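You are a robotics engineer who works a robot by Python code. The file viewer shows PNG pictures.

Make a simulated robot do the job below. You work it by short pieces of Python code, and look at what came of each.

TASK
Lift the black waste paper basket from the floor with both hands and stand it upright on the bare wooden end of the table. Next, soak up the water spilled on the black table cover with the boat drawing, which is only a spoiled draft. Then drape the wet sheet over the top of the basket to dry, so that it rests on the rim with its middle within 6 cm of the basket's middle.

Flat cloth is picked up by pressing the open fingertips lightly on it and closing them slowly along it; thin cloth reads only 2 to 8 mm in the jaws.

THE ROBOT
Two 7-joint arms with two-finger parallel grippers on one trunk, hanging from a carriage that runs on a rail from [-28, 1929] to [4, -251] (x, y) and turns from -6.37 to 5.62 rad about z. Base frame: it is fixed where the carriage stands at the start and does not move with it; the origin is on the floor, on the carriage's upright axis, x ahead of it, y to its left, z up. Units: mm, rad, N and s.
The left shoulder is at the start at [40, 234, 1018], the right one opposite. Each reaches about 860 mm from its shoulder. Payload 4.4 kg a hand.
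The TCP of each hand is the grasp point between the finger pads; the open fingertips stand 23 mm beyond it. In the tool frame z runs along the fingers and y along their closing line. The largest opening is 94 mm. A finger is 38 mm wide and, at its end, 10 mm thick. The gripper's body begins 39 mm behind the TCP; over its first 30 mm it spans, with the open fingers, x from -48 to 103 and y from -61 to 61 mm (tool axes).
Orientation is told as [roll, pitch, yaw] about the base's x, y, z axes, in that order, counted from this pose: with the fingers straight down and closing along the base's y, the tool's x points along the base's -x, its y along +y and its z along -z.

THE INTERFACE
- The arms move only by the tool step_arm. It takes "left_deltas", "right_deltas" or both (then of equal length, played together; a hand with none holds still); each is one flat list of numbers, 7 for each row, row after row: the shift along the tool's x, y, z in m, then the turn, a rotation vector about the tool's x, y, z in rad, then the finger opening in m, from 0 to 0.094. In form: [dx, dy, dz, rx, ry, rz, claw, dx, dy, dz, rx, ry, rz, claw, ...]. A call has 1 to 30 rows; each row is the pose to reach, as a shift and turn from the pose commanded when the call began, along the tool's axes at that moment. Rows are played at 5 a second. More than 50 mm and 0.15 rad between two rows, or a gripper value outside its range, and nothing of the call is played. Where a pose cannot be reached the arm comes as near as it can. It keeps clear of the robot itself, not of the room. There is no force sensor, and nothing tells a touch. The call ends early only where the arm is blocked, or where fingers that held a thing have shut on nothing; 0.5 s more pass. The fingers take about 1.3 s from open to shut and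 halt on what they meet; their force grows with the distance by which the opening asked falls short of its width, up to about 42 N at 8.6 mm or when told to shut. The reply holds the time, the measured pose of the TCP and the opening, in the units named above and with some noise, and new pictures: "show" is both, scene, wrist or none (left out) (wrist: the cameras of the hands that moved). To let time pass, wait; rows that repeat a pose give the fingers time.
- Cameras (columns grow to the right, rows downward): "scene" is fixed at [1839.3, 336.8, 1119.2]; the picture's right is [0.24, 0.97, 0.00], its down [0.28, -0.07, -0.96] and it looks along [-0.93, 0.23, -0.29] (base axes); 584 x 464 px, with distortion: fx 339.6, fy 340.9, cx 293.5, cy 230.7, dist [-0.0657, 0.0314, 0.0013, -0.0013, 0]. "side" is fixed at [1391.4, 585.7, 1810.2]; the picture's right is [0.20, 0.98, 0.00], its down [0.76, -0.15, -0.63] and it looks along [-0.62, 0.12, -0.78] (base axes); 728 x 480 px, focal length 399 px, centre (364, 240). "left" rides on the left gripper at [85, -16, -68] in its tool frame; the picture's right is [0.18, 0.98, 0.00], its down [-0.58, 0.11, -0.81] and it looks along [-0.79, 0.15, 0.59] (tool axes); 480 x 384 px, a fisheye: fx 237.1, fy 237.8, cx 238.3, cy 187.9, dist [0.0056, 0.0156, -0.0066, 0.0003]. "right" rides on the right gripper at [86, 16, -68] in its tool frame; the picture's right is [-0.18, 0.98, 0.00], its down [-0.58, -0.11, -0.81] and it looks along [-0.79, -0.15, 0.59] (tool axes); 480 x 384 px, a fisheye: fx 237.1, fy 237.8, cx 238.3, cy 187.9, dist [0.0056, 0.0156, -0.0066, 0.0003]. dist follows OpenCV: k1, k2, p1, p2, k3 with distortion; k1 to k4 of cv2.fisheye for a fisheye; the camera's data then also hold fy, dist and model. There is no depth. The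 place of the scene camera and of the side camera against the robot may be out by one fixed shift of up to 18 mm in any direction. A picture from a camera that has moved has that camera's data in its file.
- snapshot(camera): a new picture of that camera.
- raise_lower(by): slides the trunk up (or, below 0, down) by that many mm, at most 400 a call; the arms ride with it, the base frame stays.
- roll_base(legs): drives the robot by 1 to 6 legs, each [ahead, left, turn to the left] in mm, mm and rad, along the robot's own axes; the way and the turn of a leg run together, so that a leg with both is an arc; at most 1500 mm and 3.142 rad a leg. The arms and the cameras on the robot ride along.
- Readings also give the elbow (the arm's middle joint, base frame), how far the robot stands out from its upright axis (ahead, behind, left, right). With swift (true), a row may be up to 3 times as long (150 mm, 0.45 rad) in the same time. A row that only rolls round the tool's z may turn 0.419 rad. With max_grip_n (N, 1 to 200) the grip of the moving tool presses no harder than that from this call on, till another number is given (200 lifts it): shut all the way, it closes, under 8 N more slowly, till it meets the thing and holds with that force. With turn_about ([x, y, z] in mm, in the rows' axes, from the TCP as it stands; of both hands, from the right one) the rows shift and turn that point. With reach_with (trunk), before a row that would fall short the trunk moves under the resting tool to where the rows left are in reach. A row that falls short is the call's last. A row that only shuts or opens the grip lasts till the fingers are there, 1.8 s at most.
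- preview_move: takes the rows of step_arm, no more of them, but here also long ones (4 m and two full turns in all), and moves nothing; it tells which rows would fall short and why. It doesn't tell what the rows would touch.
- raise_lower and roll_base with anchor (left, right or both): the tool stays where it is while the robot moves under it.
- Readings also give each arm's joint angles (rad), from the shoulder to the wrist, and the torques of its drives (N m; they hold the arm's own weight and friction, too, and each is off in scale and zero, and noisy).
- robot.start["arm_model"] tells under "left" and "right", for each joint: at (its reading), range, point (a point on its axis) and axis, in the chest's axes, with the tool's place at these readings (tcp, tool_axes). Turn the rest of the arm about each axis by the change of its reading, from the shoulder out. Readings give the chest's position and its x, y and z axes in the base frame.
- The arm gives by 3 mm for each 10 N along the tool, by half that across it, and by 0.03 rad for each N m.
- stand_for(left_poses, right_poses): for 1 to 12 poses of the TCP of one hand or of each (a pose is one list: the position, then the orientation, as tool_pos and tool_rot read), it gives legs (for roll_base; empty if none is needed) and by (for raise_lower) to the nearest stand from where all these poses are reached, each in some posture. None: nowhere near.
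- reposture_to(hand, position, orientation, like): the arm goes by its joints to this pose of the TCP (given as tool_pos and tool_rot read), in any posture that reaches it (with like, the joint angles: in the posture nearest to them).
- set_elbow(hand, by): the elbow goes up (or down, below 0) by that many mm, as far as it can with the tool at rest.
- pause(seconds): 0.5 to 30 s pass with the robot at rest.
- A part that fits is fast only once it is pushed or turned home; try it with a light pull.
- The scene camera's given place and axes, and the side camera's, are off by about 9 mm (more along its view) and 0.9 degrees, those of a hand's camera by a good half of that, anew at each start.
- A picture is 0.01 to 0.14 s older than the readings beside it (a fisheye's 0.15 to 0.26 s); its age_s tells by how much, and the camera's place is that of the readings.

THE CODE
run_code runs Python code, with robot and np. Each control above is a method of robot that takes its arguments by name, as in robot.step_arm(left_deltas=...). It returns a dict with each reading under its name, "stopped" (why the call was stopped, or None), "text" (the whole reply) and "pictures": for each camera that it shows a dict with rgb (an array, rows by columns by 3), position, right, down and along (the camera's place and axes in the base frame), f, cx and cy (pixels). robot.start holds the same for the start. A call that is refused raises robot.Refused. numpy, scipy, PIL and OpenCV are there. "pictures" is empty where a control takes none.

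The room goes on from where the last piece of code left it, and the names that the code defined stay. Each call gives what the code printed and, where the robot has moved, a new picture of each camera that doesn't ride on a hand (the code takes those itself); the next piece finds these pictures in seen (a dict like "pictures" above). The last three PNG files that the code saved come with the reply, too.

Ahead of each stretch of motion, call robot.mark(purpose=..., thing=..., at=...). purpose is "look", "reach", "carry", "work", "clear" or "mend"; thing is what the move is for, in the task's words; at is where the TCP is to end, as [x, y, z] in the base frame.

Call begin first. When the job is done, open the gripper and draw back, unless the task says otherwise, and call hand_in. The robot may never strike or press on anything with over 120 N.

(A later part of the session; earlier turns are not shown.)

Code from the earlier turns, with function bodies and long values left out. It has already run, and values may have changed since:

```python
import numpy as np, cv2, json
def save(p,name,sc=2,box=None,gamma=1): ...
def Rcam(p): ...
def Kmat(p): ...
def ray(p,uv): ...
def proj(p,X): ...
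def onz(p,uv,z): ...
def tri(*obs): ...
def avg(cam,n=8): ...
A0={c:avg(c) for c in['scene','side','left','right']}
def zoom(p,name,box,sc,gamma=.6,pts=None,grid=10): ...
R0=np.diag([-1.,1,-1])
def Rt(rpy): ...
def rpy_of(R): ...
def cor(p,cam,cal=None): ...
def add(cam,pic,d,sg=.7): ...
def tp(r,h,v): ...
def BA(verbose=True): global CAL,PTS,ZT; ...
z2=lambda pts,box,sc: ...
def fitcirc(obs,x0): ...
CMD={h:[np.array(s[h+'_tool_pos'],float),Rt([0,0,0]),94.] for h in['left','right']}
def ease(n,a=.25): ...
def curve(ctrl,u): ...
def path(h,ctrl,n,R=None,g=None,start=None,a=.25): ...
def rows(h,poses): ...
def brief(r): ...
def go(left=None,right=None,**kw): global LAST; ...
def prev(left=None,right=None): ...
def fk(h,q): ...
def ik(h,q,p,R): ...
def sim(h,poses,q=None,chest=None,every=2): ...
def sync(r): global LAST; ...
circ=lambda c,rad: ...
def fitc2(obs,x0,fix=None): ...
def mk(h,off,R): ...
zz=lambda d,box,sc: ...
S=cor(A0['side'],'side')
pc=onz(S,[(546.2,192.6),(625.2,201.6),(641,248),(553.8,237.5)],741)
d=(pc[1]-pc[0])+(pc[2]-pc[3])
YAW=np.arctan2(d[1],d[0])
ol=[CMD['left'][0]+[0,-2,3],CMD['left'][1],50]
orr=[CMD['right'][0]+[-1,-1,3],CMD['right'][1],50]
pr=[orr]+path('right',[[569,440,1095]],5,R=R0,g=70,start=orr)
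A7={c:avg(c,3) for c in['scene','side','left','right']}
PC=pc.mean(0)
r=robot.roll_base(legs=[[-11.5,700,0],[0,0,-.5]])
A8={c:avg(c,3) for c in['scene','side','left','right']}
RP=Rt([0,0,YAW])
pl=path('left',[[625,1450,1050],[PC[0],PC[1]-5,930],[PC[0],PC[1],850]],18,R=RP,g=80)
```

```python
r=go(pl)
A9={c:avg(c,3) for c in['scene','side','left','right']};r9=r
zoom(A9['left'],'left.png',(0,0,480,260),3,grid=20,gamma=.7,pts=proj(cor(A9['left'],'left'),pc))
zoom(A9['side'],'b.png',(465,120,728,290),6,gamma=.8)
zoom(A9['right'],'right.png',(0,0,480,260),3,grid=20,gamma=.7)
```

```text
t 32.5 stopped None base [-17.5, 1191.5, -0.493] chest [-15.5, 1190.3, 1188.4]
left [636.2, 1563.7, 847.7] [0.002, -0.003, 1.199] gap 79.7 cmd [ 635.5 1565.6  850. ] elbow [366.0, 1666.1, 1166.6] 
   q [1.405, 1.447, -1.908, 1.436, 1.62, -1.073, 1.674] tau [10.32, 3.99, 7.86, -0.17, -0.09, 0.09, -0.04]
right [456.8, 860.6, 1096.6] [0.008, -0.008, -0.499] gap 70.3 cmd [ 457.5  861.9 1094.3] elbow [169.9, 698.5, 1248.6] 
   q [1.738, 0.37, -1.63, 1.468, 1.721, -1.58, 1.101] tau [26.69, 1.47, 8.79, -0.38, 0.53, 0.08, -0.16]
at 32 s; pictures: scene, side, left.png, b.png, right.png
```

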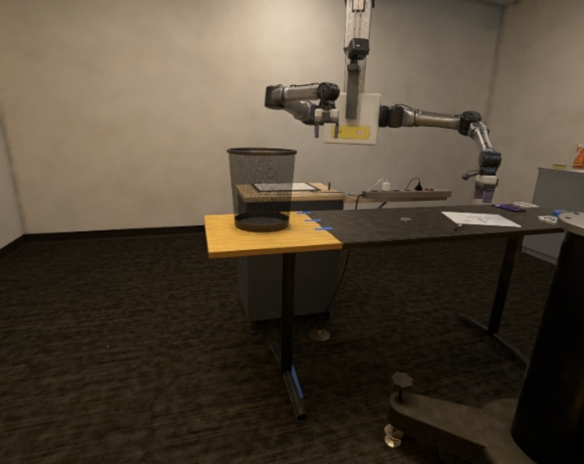

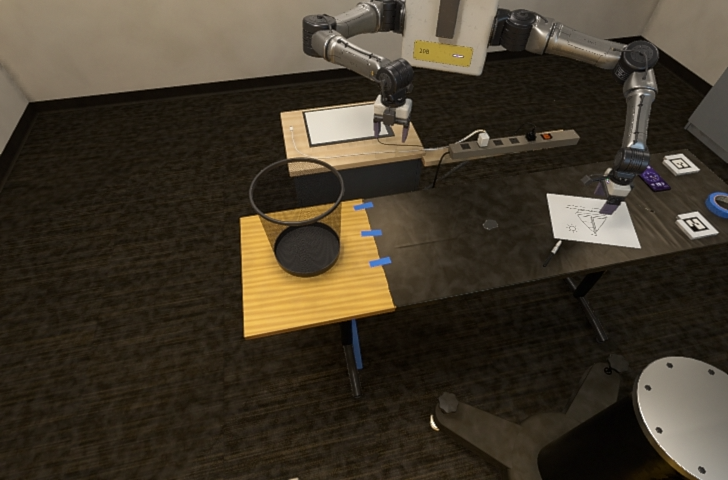

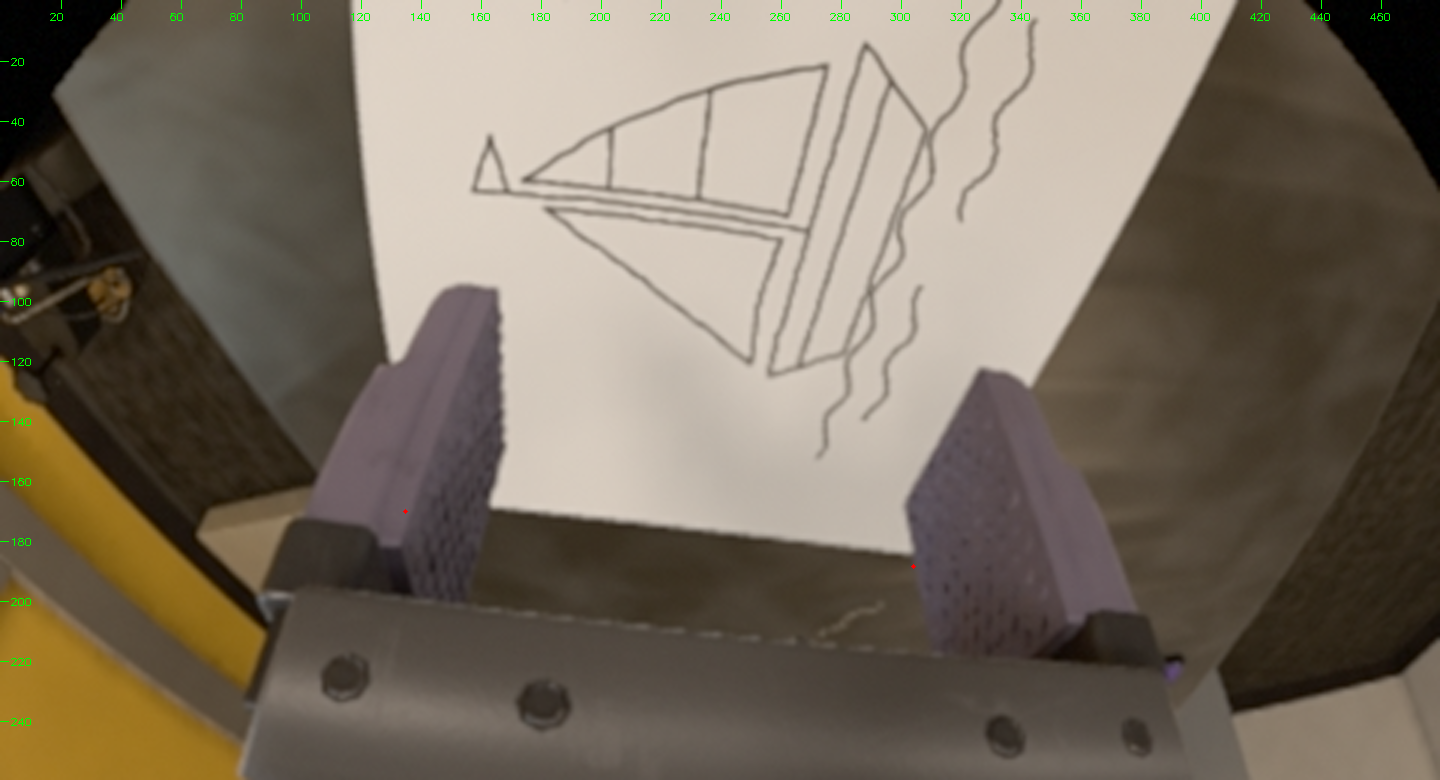

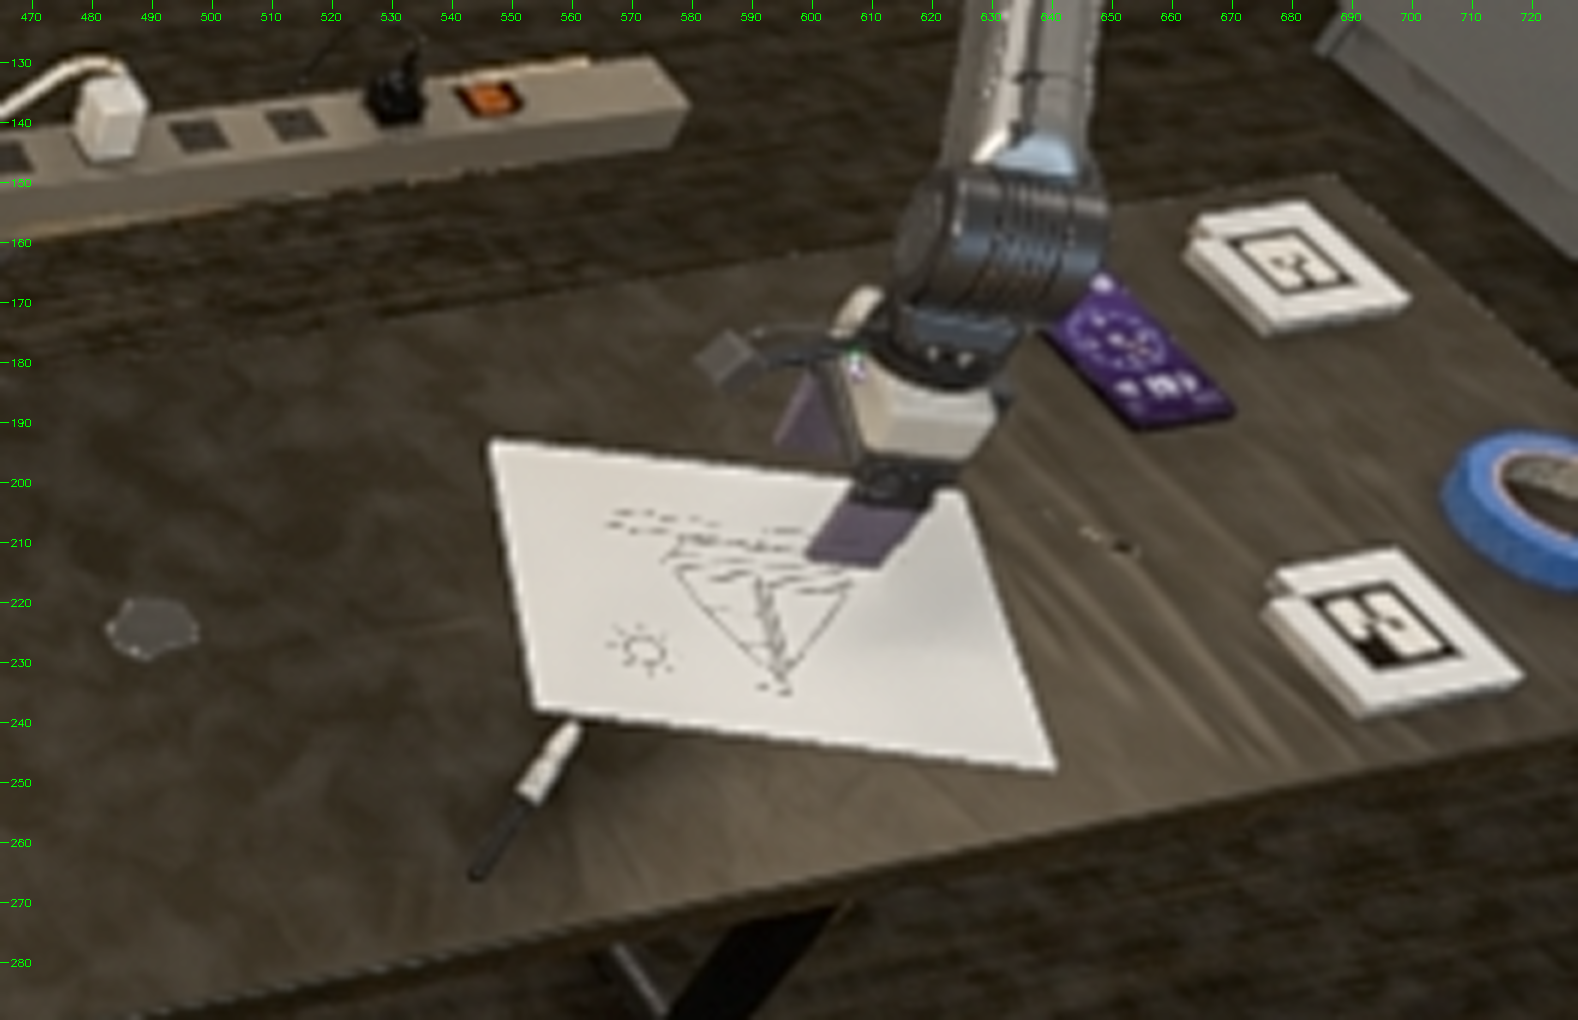

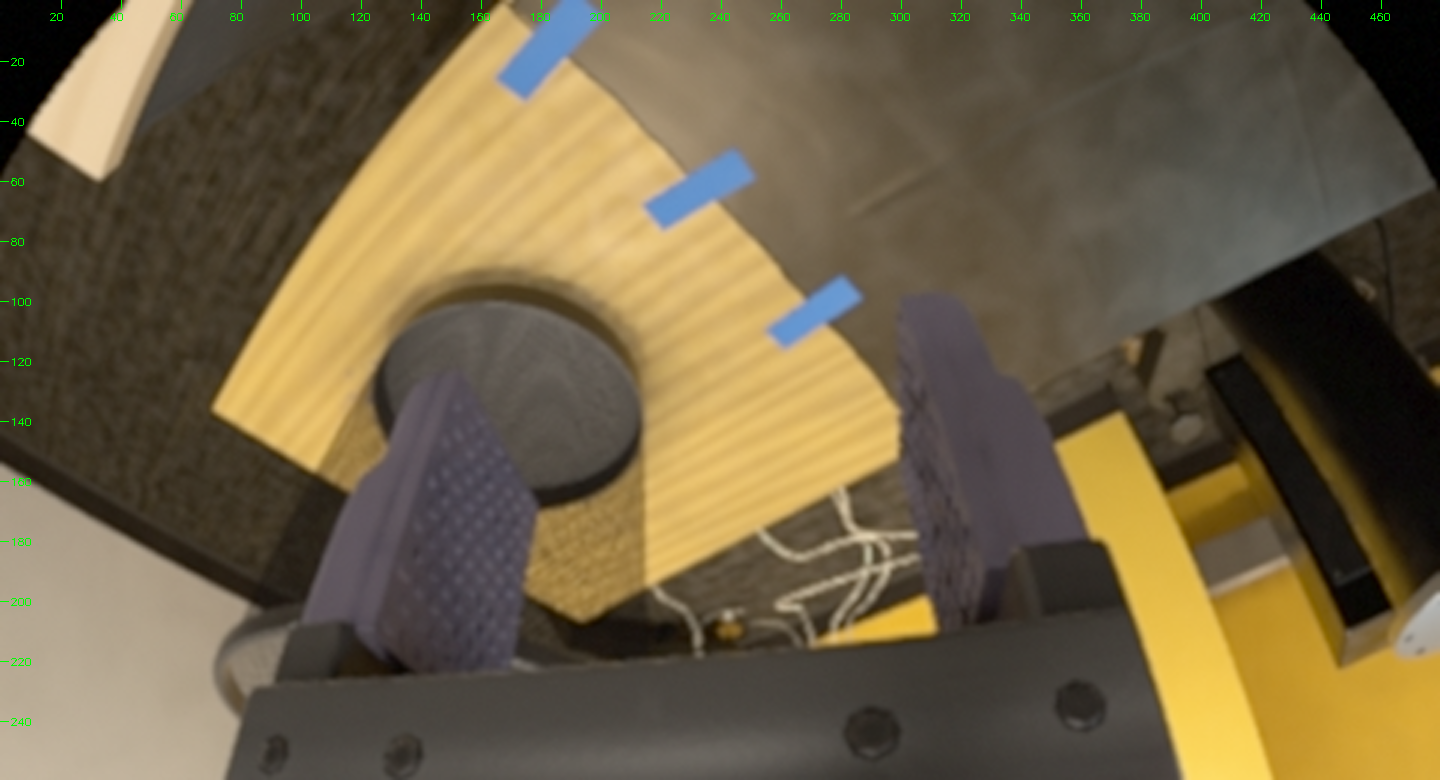

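```python
L9=cor(A9['left'],'left')
el=z2([(351,20),(356,120),(370,250),(385,345),(1228,20),(1160,160),(1095,280),(1038,375),(495,507),(700,529),(905,554)],(0,0),3)
eu=np.array([np.cos(YAW),np.sin(YAW),0]);ev=np.array([-np.sin(YAW),np.cos(YAW),0])
for z in(738,741,744):
    X=onz(L9,el,z)-PC;print(z,X[:8]@ev,X[8:]@eu)
print(A9['left']['position'])
print(onz(cor(A8['left'],'left'),z2([(1231,114),(935,18)],(0,0),3),741))
print(onz(cor(A7['left'],'left'),z2([(1373,425),(1334,287)],(0,0),3),741))
print(onz(S,[(490,224.2),(482.5,224),(497.8,226),(489,229.3),(490,219)],741))
```

```text
738 [-102.9 -103.5 -103.8 -103.7  112.5  113.   113.1  112.5] [135.9 135.6 136.2]
741 [-101.5 -102.1 -102.3 -102.3  110.3  110.8  110.9  110.4] [132.2 131.9 132.5]
744 [-100.1 -100.6 -100.9 -100.8  108.2  108.6  108.8  108.2] [128.5 128.3 128.8]
[ 619.7 1478.6  917.1]
[[ 678.1 1399.1  741. ]
 [ 599.9 1203.3  741. ]]
[[ 681.8 1386.2  741. ]
 [ 581.5 1197.1  741. ]]
[[ 587.2 1206.1  741. ]
 [ 581.1 1180.8  741. ]
 [ 600.5 1229.5  741. ]
 [ 608.4 1193.5  741. ]
 [ 564.4 1215.7  741. ]]
at 32 s; pictures: none, as the robot has not moved
```

```python
PC2=PC+4.5*ev-5*eu
robot.mark(purpose='reach',thing='boat drawing',at=[float(PC2[0]),float(PC2[1]),760])
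pl=[[np.array([*(PC2[:2]+(PC-PC2)[:2]*w),z]),RP,80] for w,z in[(.8,843),(.5,822),(.2,797),(0,778),(0,768),(0,763),(0,760.5)]]
r=go(pl)
def force(r,h,r0=None):
    q=r[h+'_joint angles'];t,R,pts,axs=fk(h,q);J=np.cross(axs,t-pts)/1000
    return J
A10={c:avg(c,2) for c in['left']}
print(A10['left']['position']);print(np.round(force(r,'left')[:,2],2).tolist())
zoom(A10['left'],'left.png',(0,0,480,260),3,grid=20,gamma=.9)
```

```text
t 34.2 stopped None base [-17.5, 1191.5, -0.493] chest [-17.9, 1189.8, 1186.8]
left [631.3, 1561.1, 764.2] [0.0, -0.001, 1.199] gap 79.7 cmd [ 629.5 1562.5  760.5] elbow [398.2, 1637.7, 1142.7] 
   q [1.307, 1.314, -2.063, 1.306, 1.726, -0.834, 1.639] tau [8.82, 4.56, 4.37, -0.86, -0.19, 0.38, -0.02]
right [457.8, 861.6, 1094.8] [0.008, -0.008, -0.499] gap 70.3 cmd [ 457.5  861.9 1094.3] elbow [169.9, 698.5, 1248.6] 
   q [1.74, 0.37, -1.628, 1.468, 1.723, -1.58, 1.101] tau [26.85, 1.89, 8.94, 0.25, 0.51, 0.23, -0.11]
[ 615.  1475.2  831.9]
[0.36, 0.1, 0.25, -0.06, 0.0, -0.0, -0.0]
at 34 s; pictures: scene, side, left.png
```

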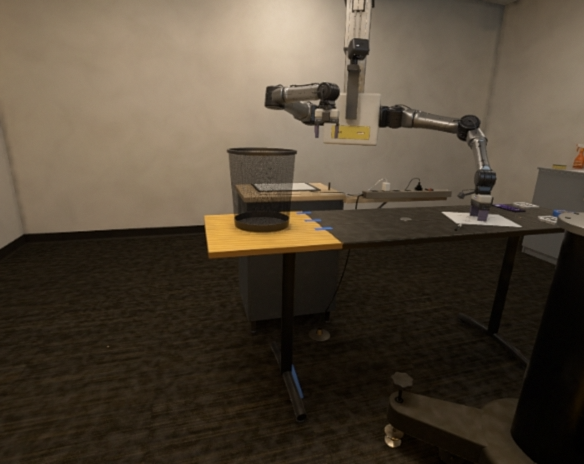

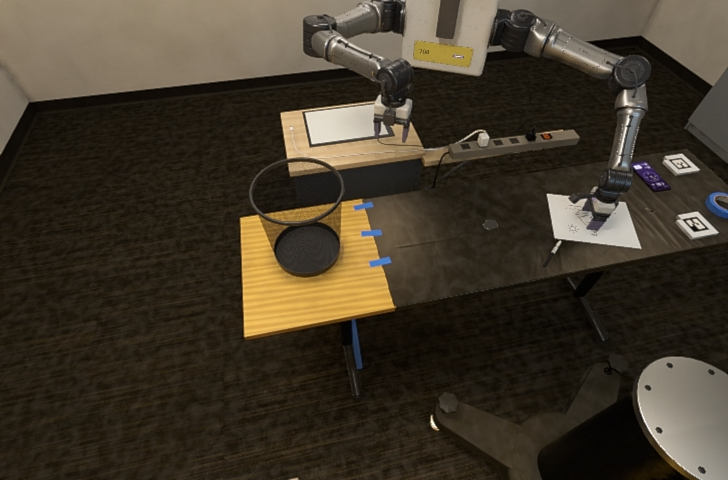

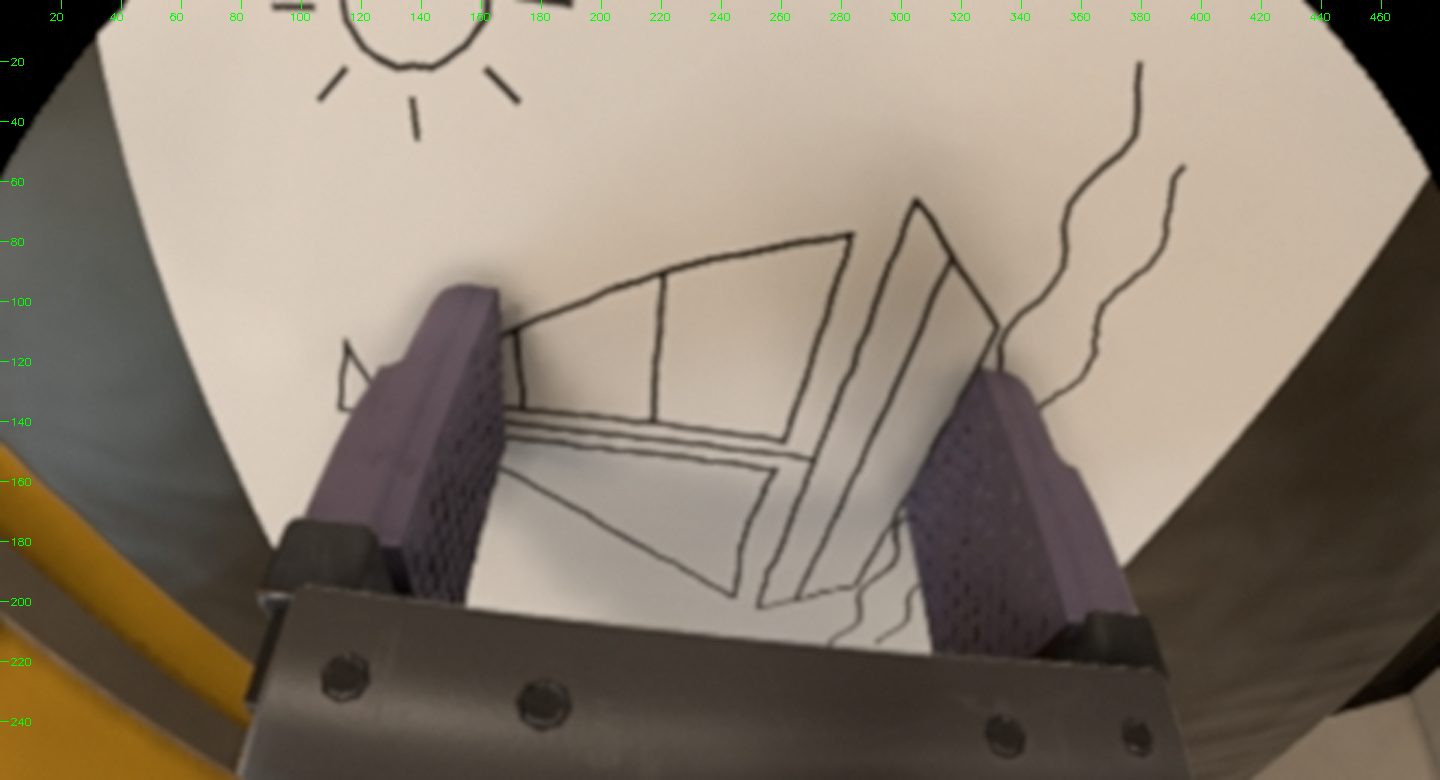

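```python
p=np.array([*PC2[:2],761.5])
r=go([[p,RP,g] for g in np.linspace(76,44,9)])
def look(box=(465,120,728,290),box2=(380,140,584,260)):
    A={c:avg(c,2) for c in['left','side','scene']}
    zoom(A['left'],'left.png',(0,0,480,300),3,grid=20,gamma=.9)
    zoom(A['side'],'b.png',box,max(2,1400//(box[2]-box[0])),gamma=.8)
    zoom(A['scene'],'c.png',box2,max(2,1300//(box2[2]-box2[0])),gamma=.8)
    return A
A11=look()
```

```text
t 42.8 stopped None base [-17.5, 1191.5, -0.493] chest [-18.0, 1189.8, 1186.5]
left [631.6, 1561.2, 764.3] [0.0, -0.002, 1.202] gap 43.5 cmd [ 629.5 1562.5  761.5] elbow [395.8, 1635.1, 1141.8] 
   q [1.307, 1.316, -2.061, 1.306, 1.724, -0.836, 1.646] tau [9.47, 4.32, 4.71, -0.3, -0.01, 0.23, -0.03]
right [457.7, 861.4, 1094.9] [0.008, -0.008, -0.499] gap 70.3 cmd [ 457.5  861.9 1094.3] elbow [169.9, 698.5, 1248.6] 
   q [1.74, 0.37, -1.628, 1.468, 1.723, -1.581, 1.101] tau [27.63, 1.64, 9.09, -0.1, 0.5, 0.15, -0.06]
at 43 s; pictures: scene, side, left.png, b.png, c.png
```

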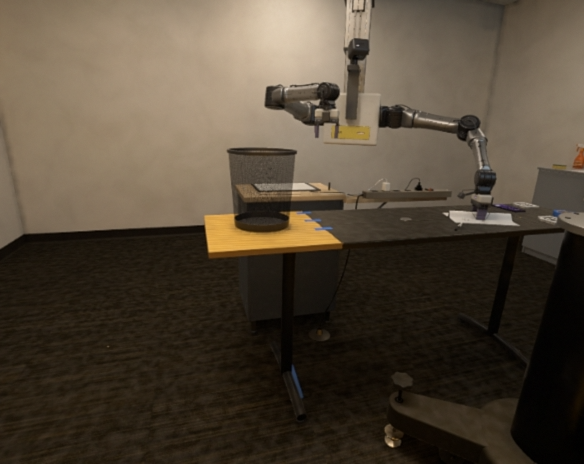

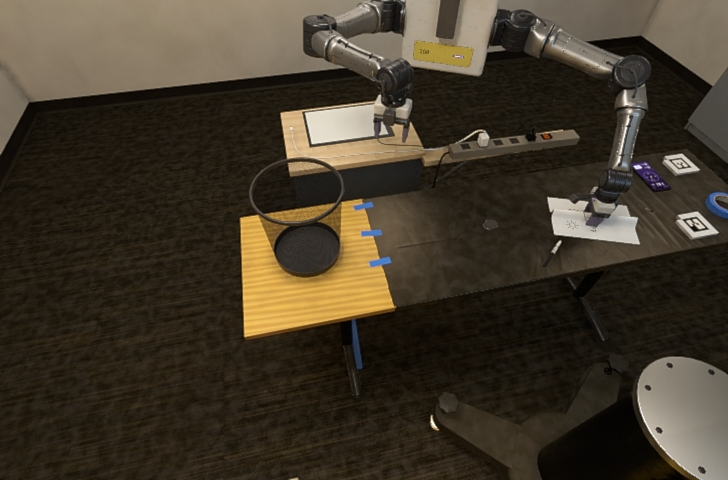

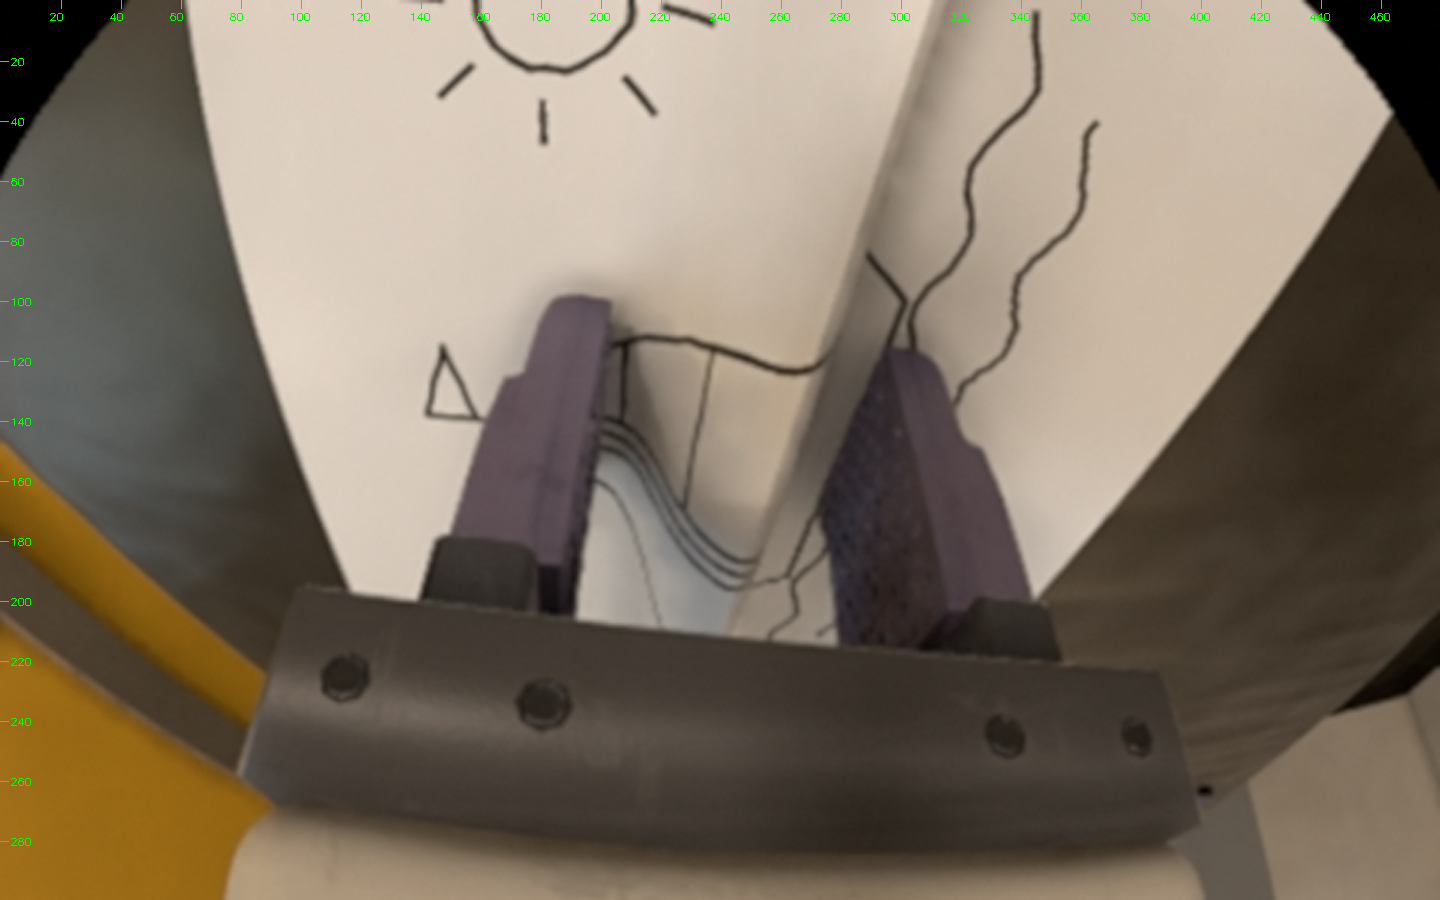

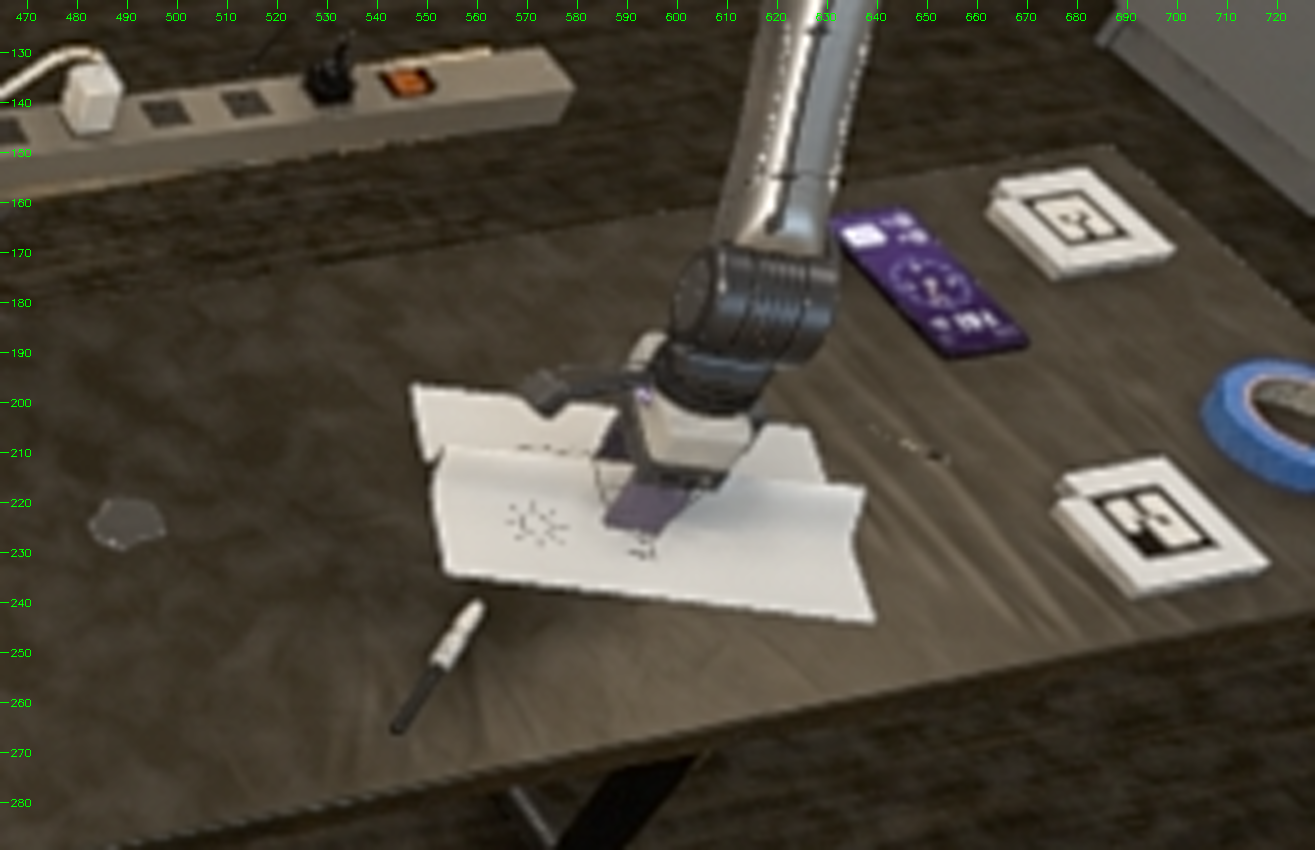

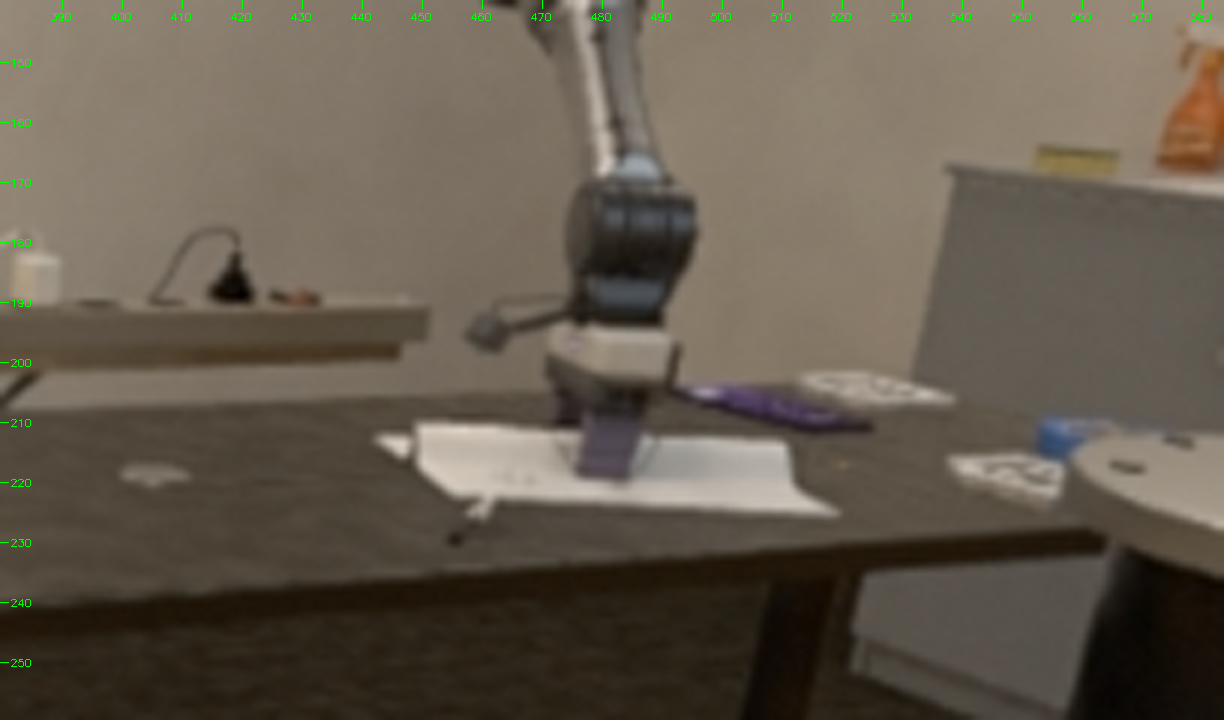

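```python
p=np.array([*PC2[:2],762.])
r=go([[p,RP,g] for g in (32,20,0)],max_grip_n=20)
A12=look()
```

```text
t 45.6 stopped None base [-17.5, 1191.5, -0.493] chest [-18.1, 1189.9, 1186.5]
left [631.2, 1562.2, 765.2] [0.0, -0.002, 1.203] gap 3.3 cmd [ 629.5 1562.5  762. ] elbow [396.1, 1635.5, 1144.0] 
   q [1.307, 1.318, -2.059, 1.307, 1.721, -0.836, 1.648] tau [8.8, 3.24, 5.06, -1.01, -0.03, 0.47, -0.04]
right [457.6, 861.6, 1094.8] [0.008, -0.008, -0.499] gap 70.3 cmd [ 457.5  861.9 1094.3] elbow [169.4, 700.7, 1244.6] 
   q [1.74, 0.37, -1.628, 1.468, 1.723, -1.581, 1.101] tau [27.43, 1.64, 8.93, 0.0, 0.52, 0.18, -0.19]
at 46 s; pictures: scene, side, left.png, b.png, c.png
```

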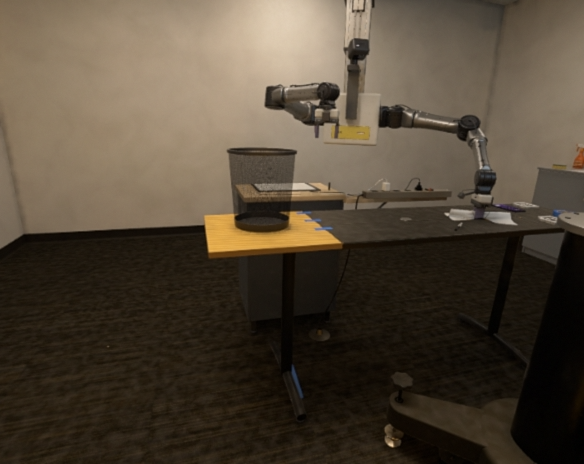

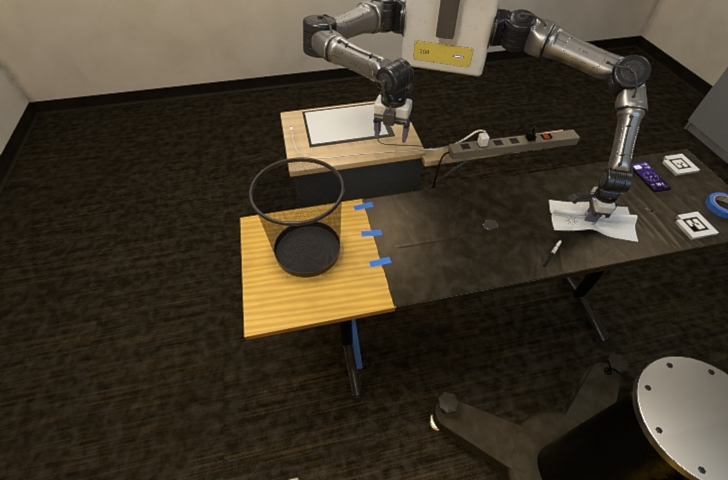

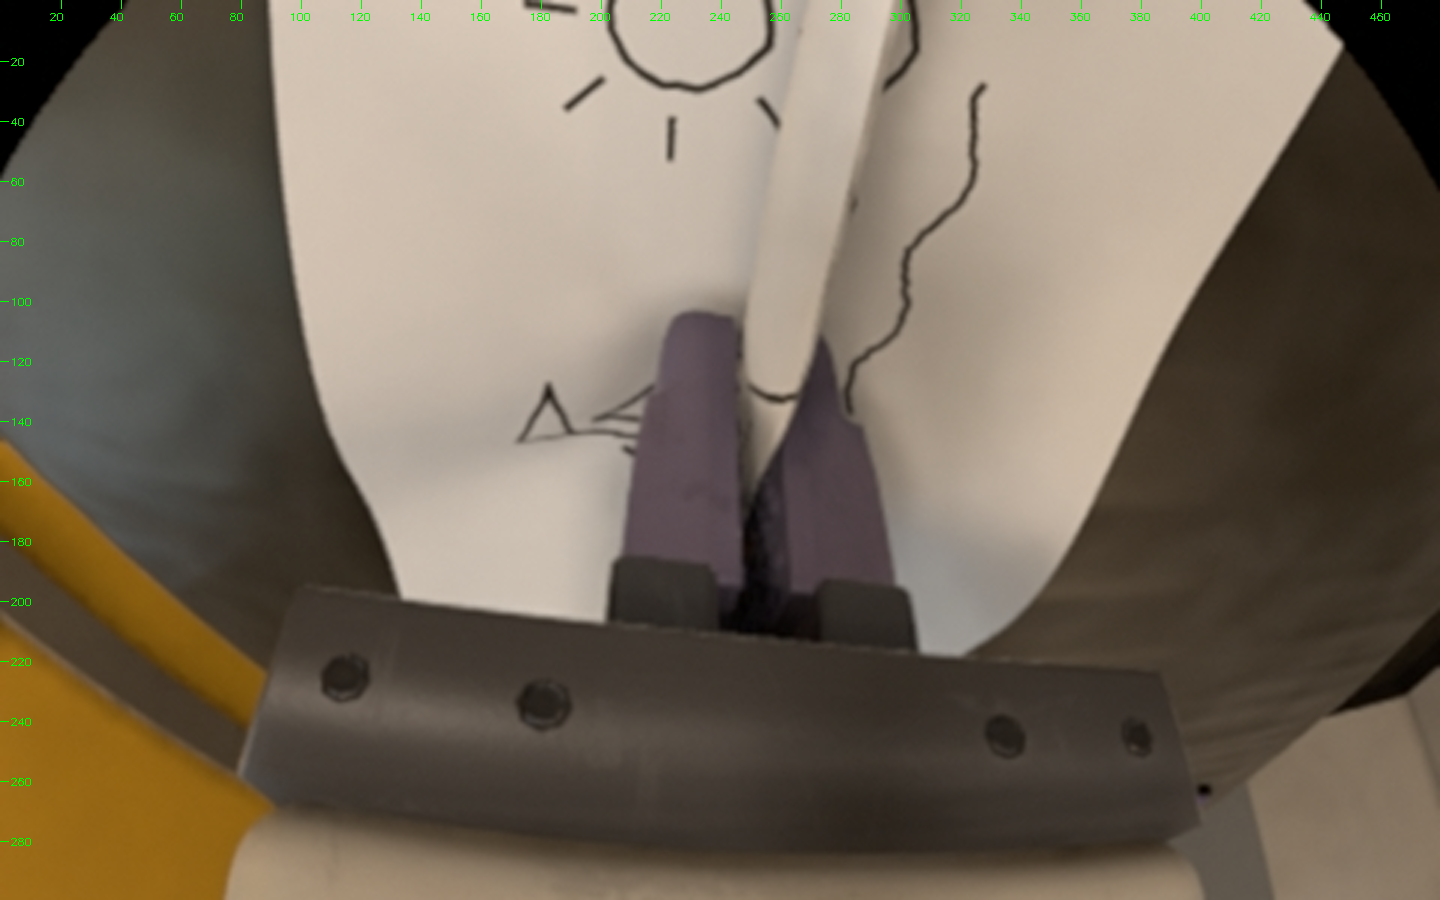

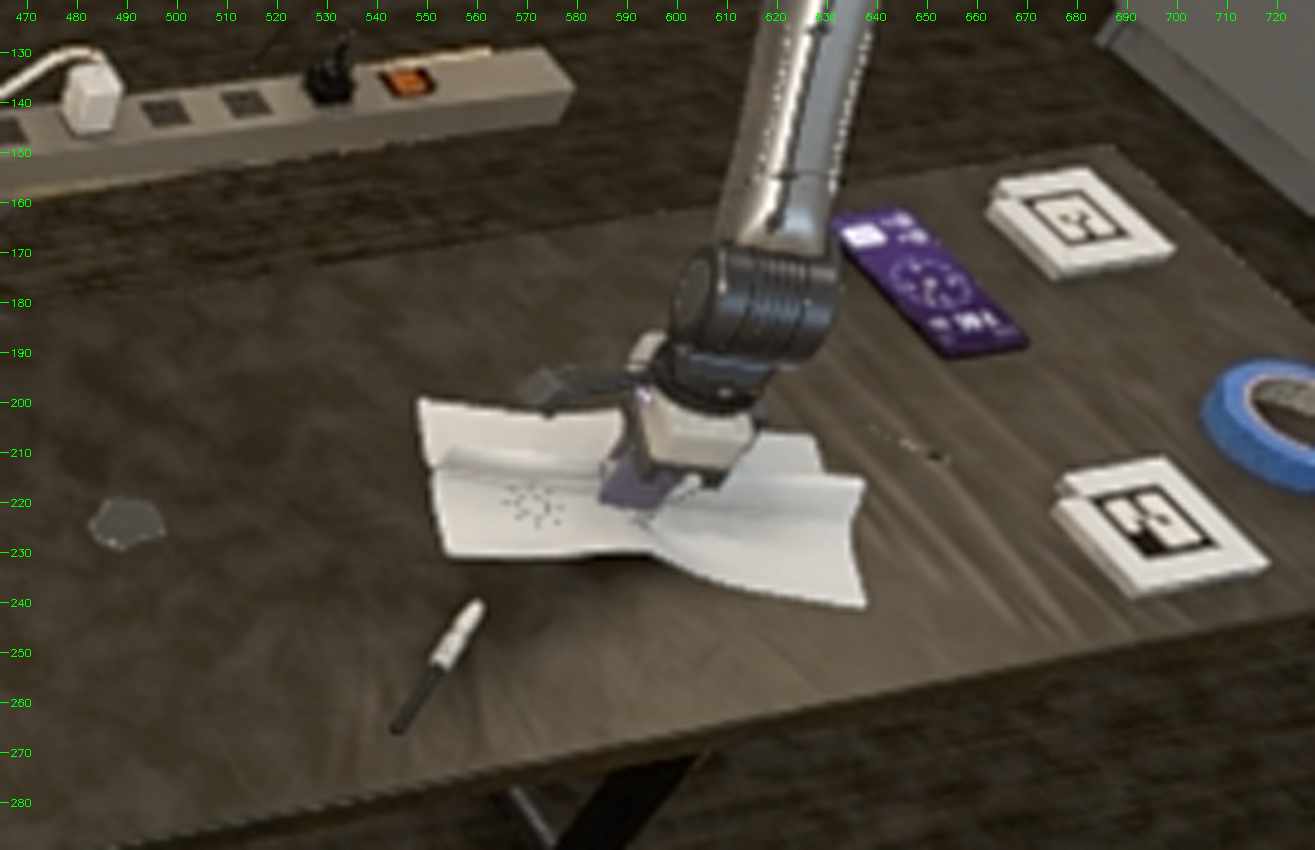

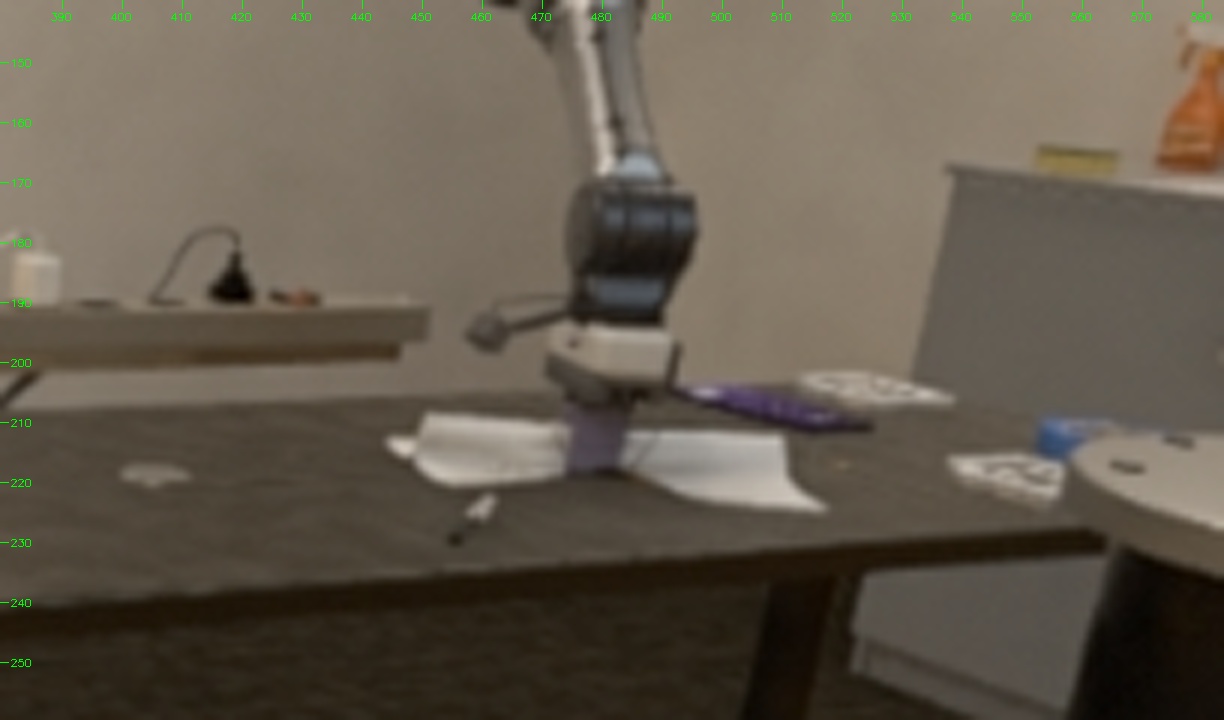

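```python
PU=np.array([586,1204.])
robot.mark(purpose='carry',thing='boat drawing',at=[586,1204,765])
pl=path('left',[[629,1560,900],[605,1430,880],[*PU,860]],16,a=.3)
r=go(pl)
A13=look((400,120,663,290),(330,130,534,260))
```

```text
t 49.5 stopped None base [-17.5, 1191.5, -0.493] chest [-17.2, 1191.2, 1187.4]
left [586.5, 1202.8, 860.8] [-0.002, 0.005, 1.204] gap 1.9 cmd [ 586. 1204.  860.] elbow [485.3, 1485.8, 1153.7] 
   q [1.489, 0.862, -1.925, 1.674, 1.468, -1.157, 2.541] tau [19.93, 0.23, 8.48, 0.42, 0.06, 0.05, -0.1]
right [457.0, 861.8, 1096.0] [0.008, -0.008, -0.499] gap 70.3 cmd [ 457.5  861.9 1094.3] elbow [167.3, 702.6, 1245.3] 
   q [1.738, 0.37, -1.63, 1.468, 1.721, -1.58, 1.101] tau [26.75, 1.47, 9.01, -0.15, 0.5, 0.15, -0.16]
at 49 s; pictures: scene, side, left.png, b.png, c.png
```

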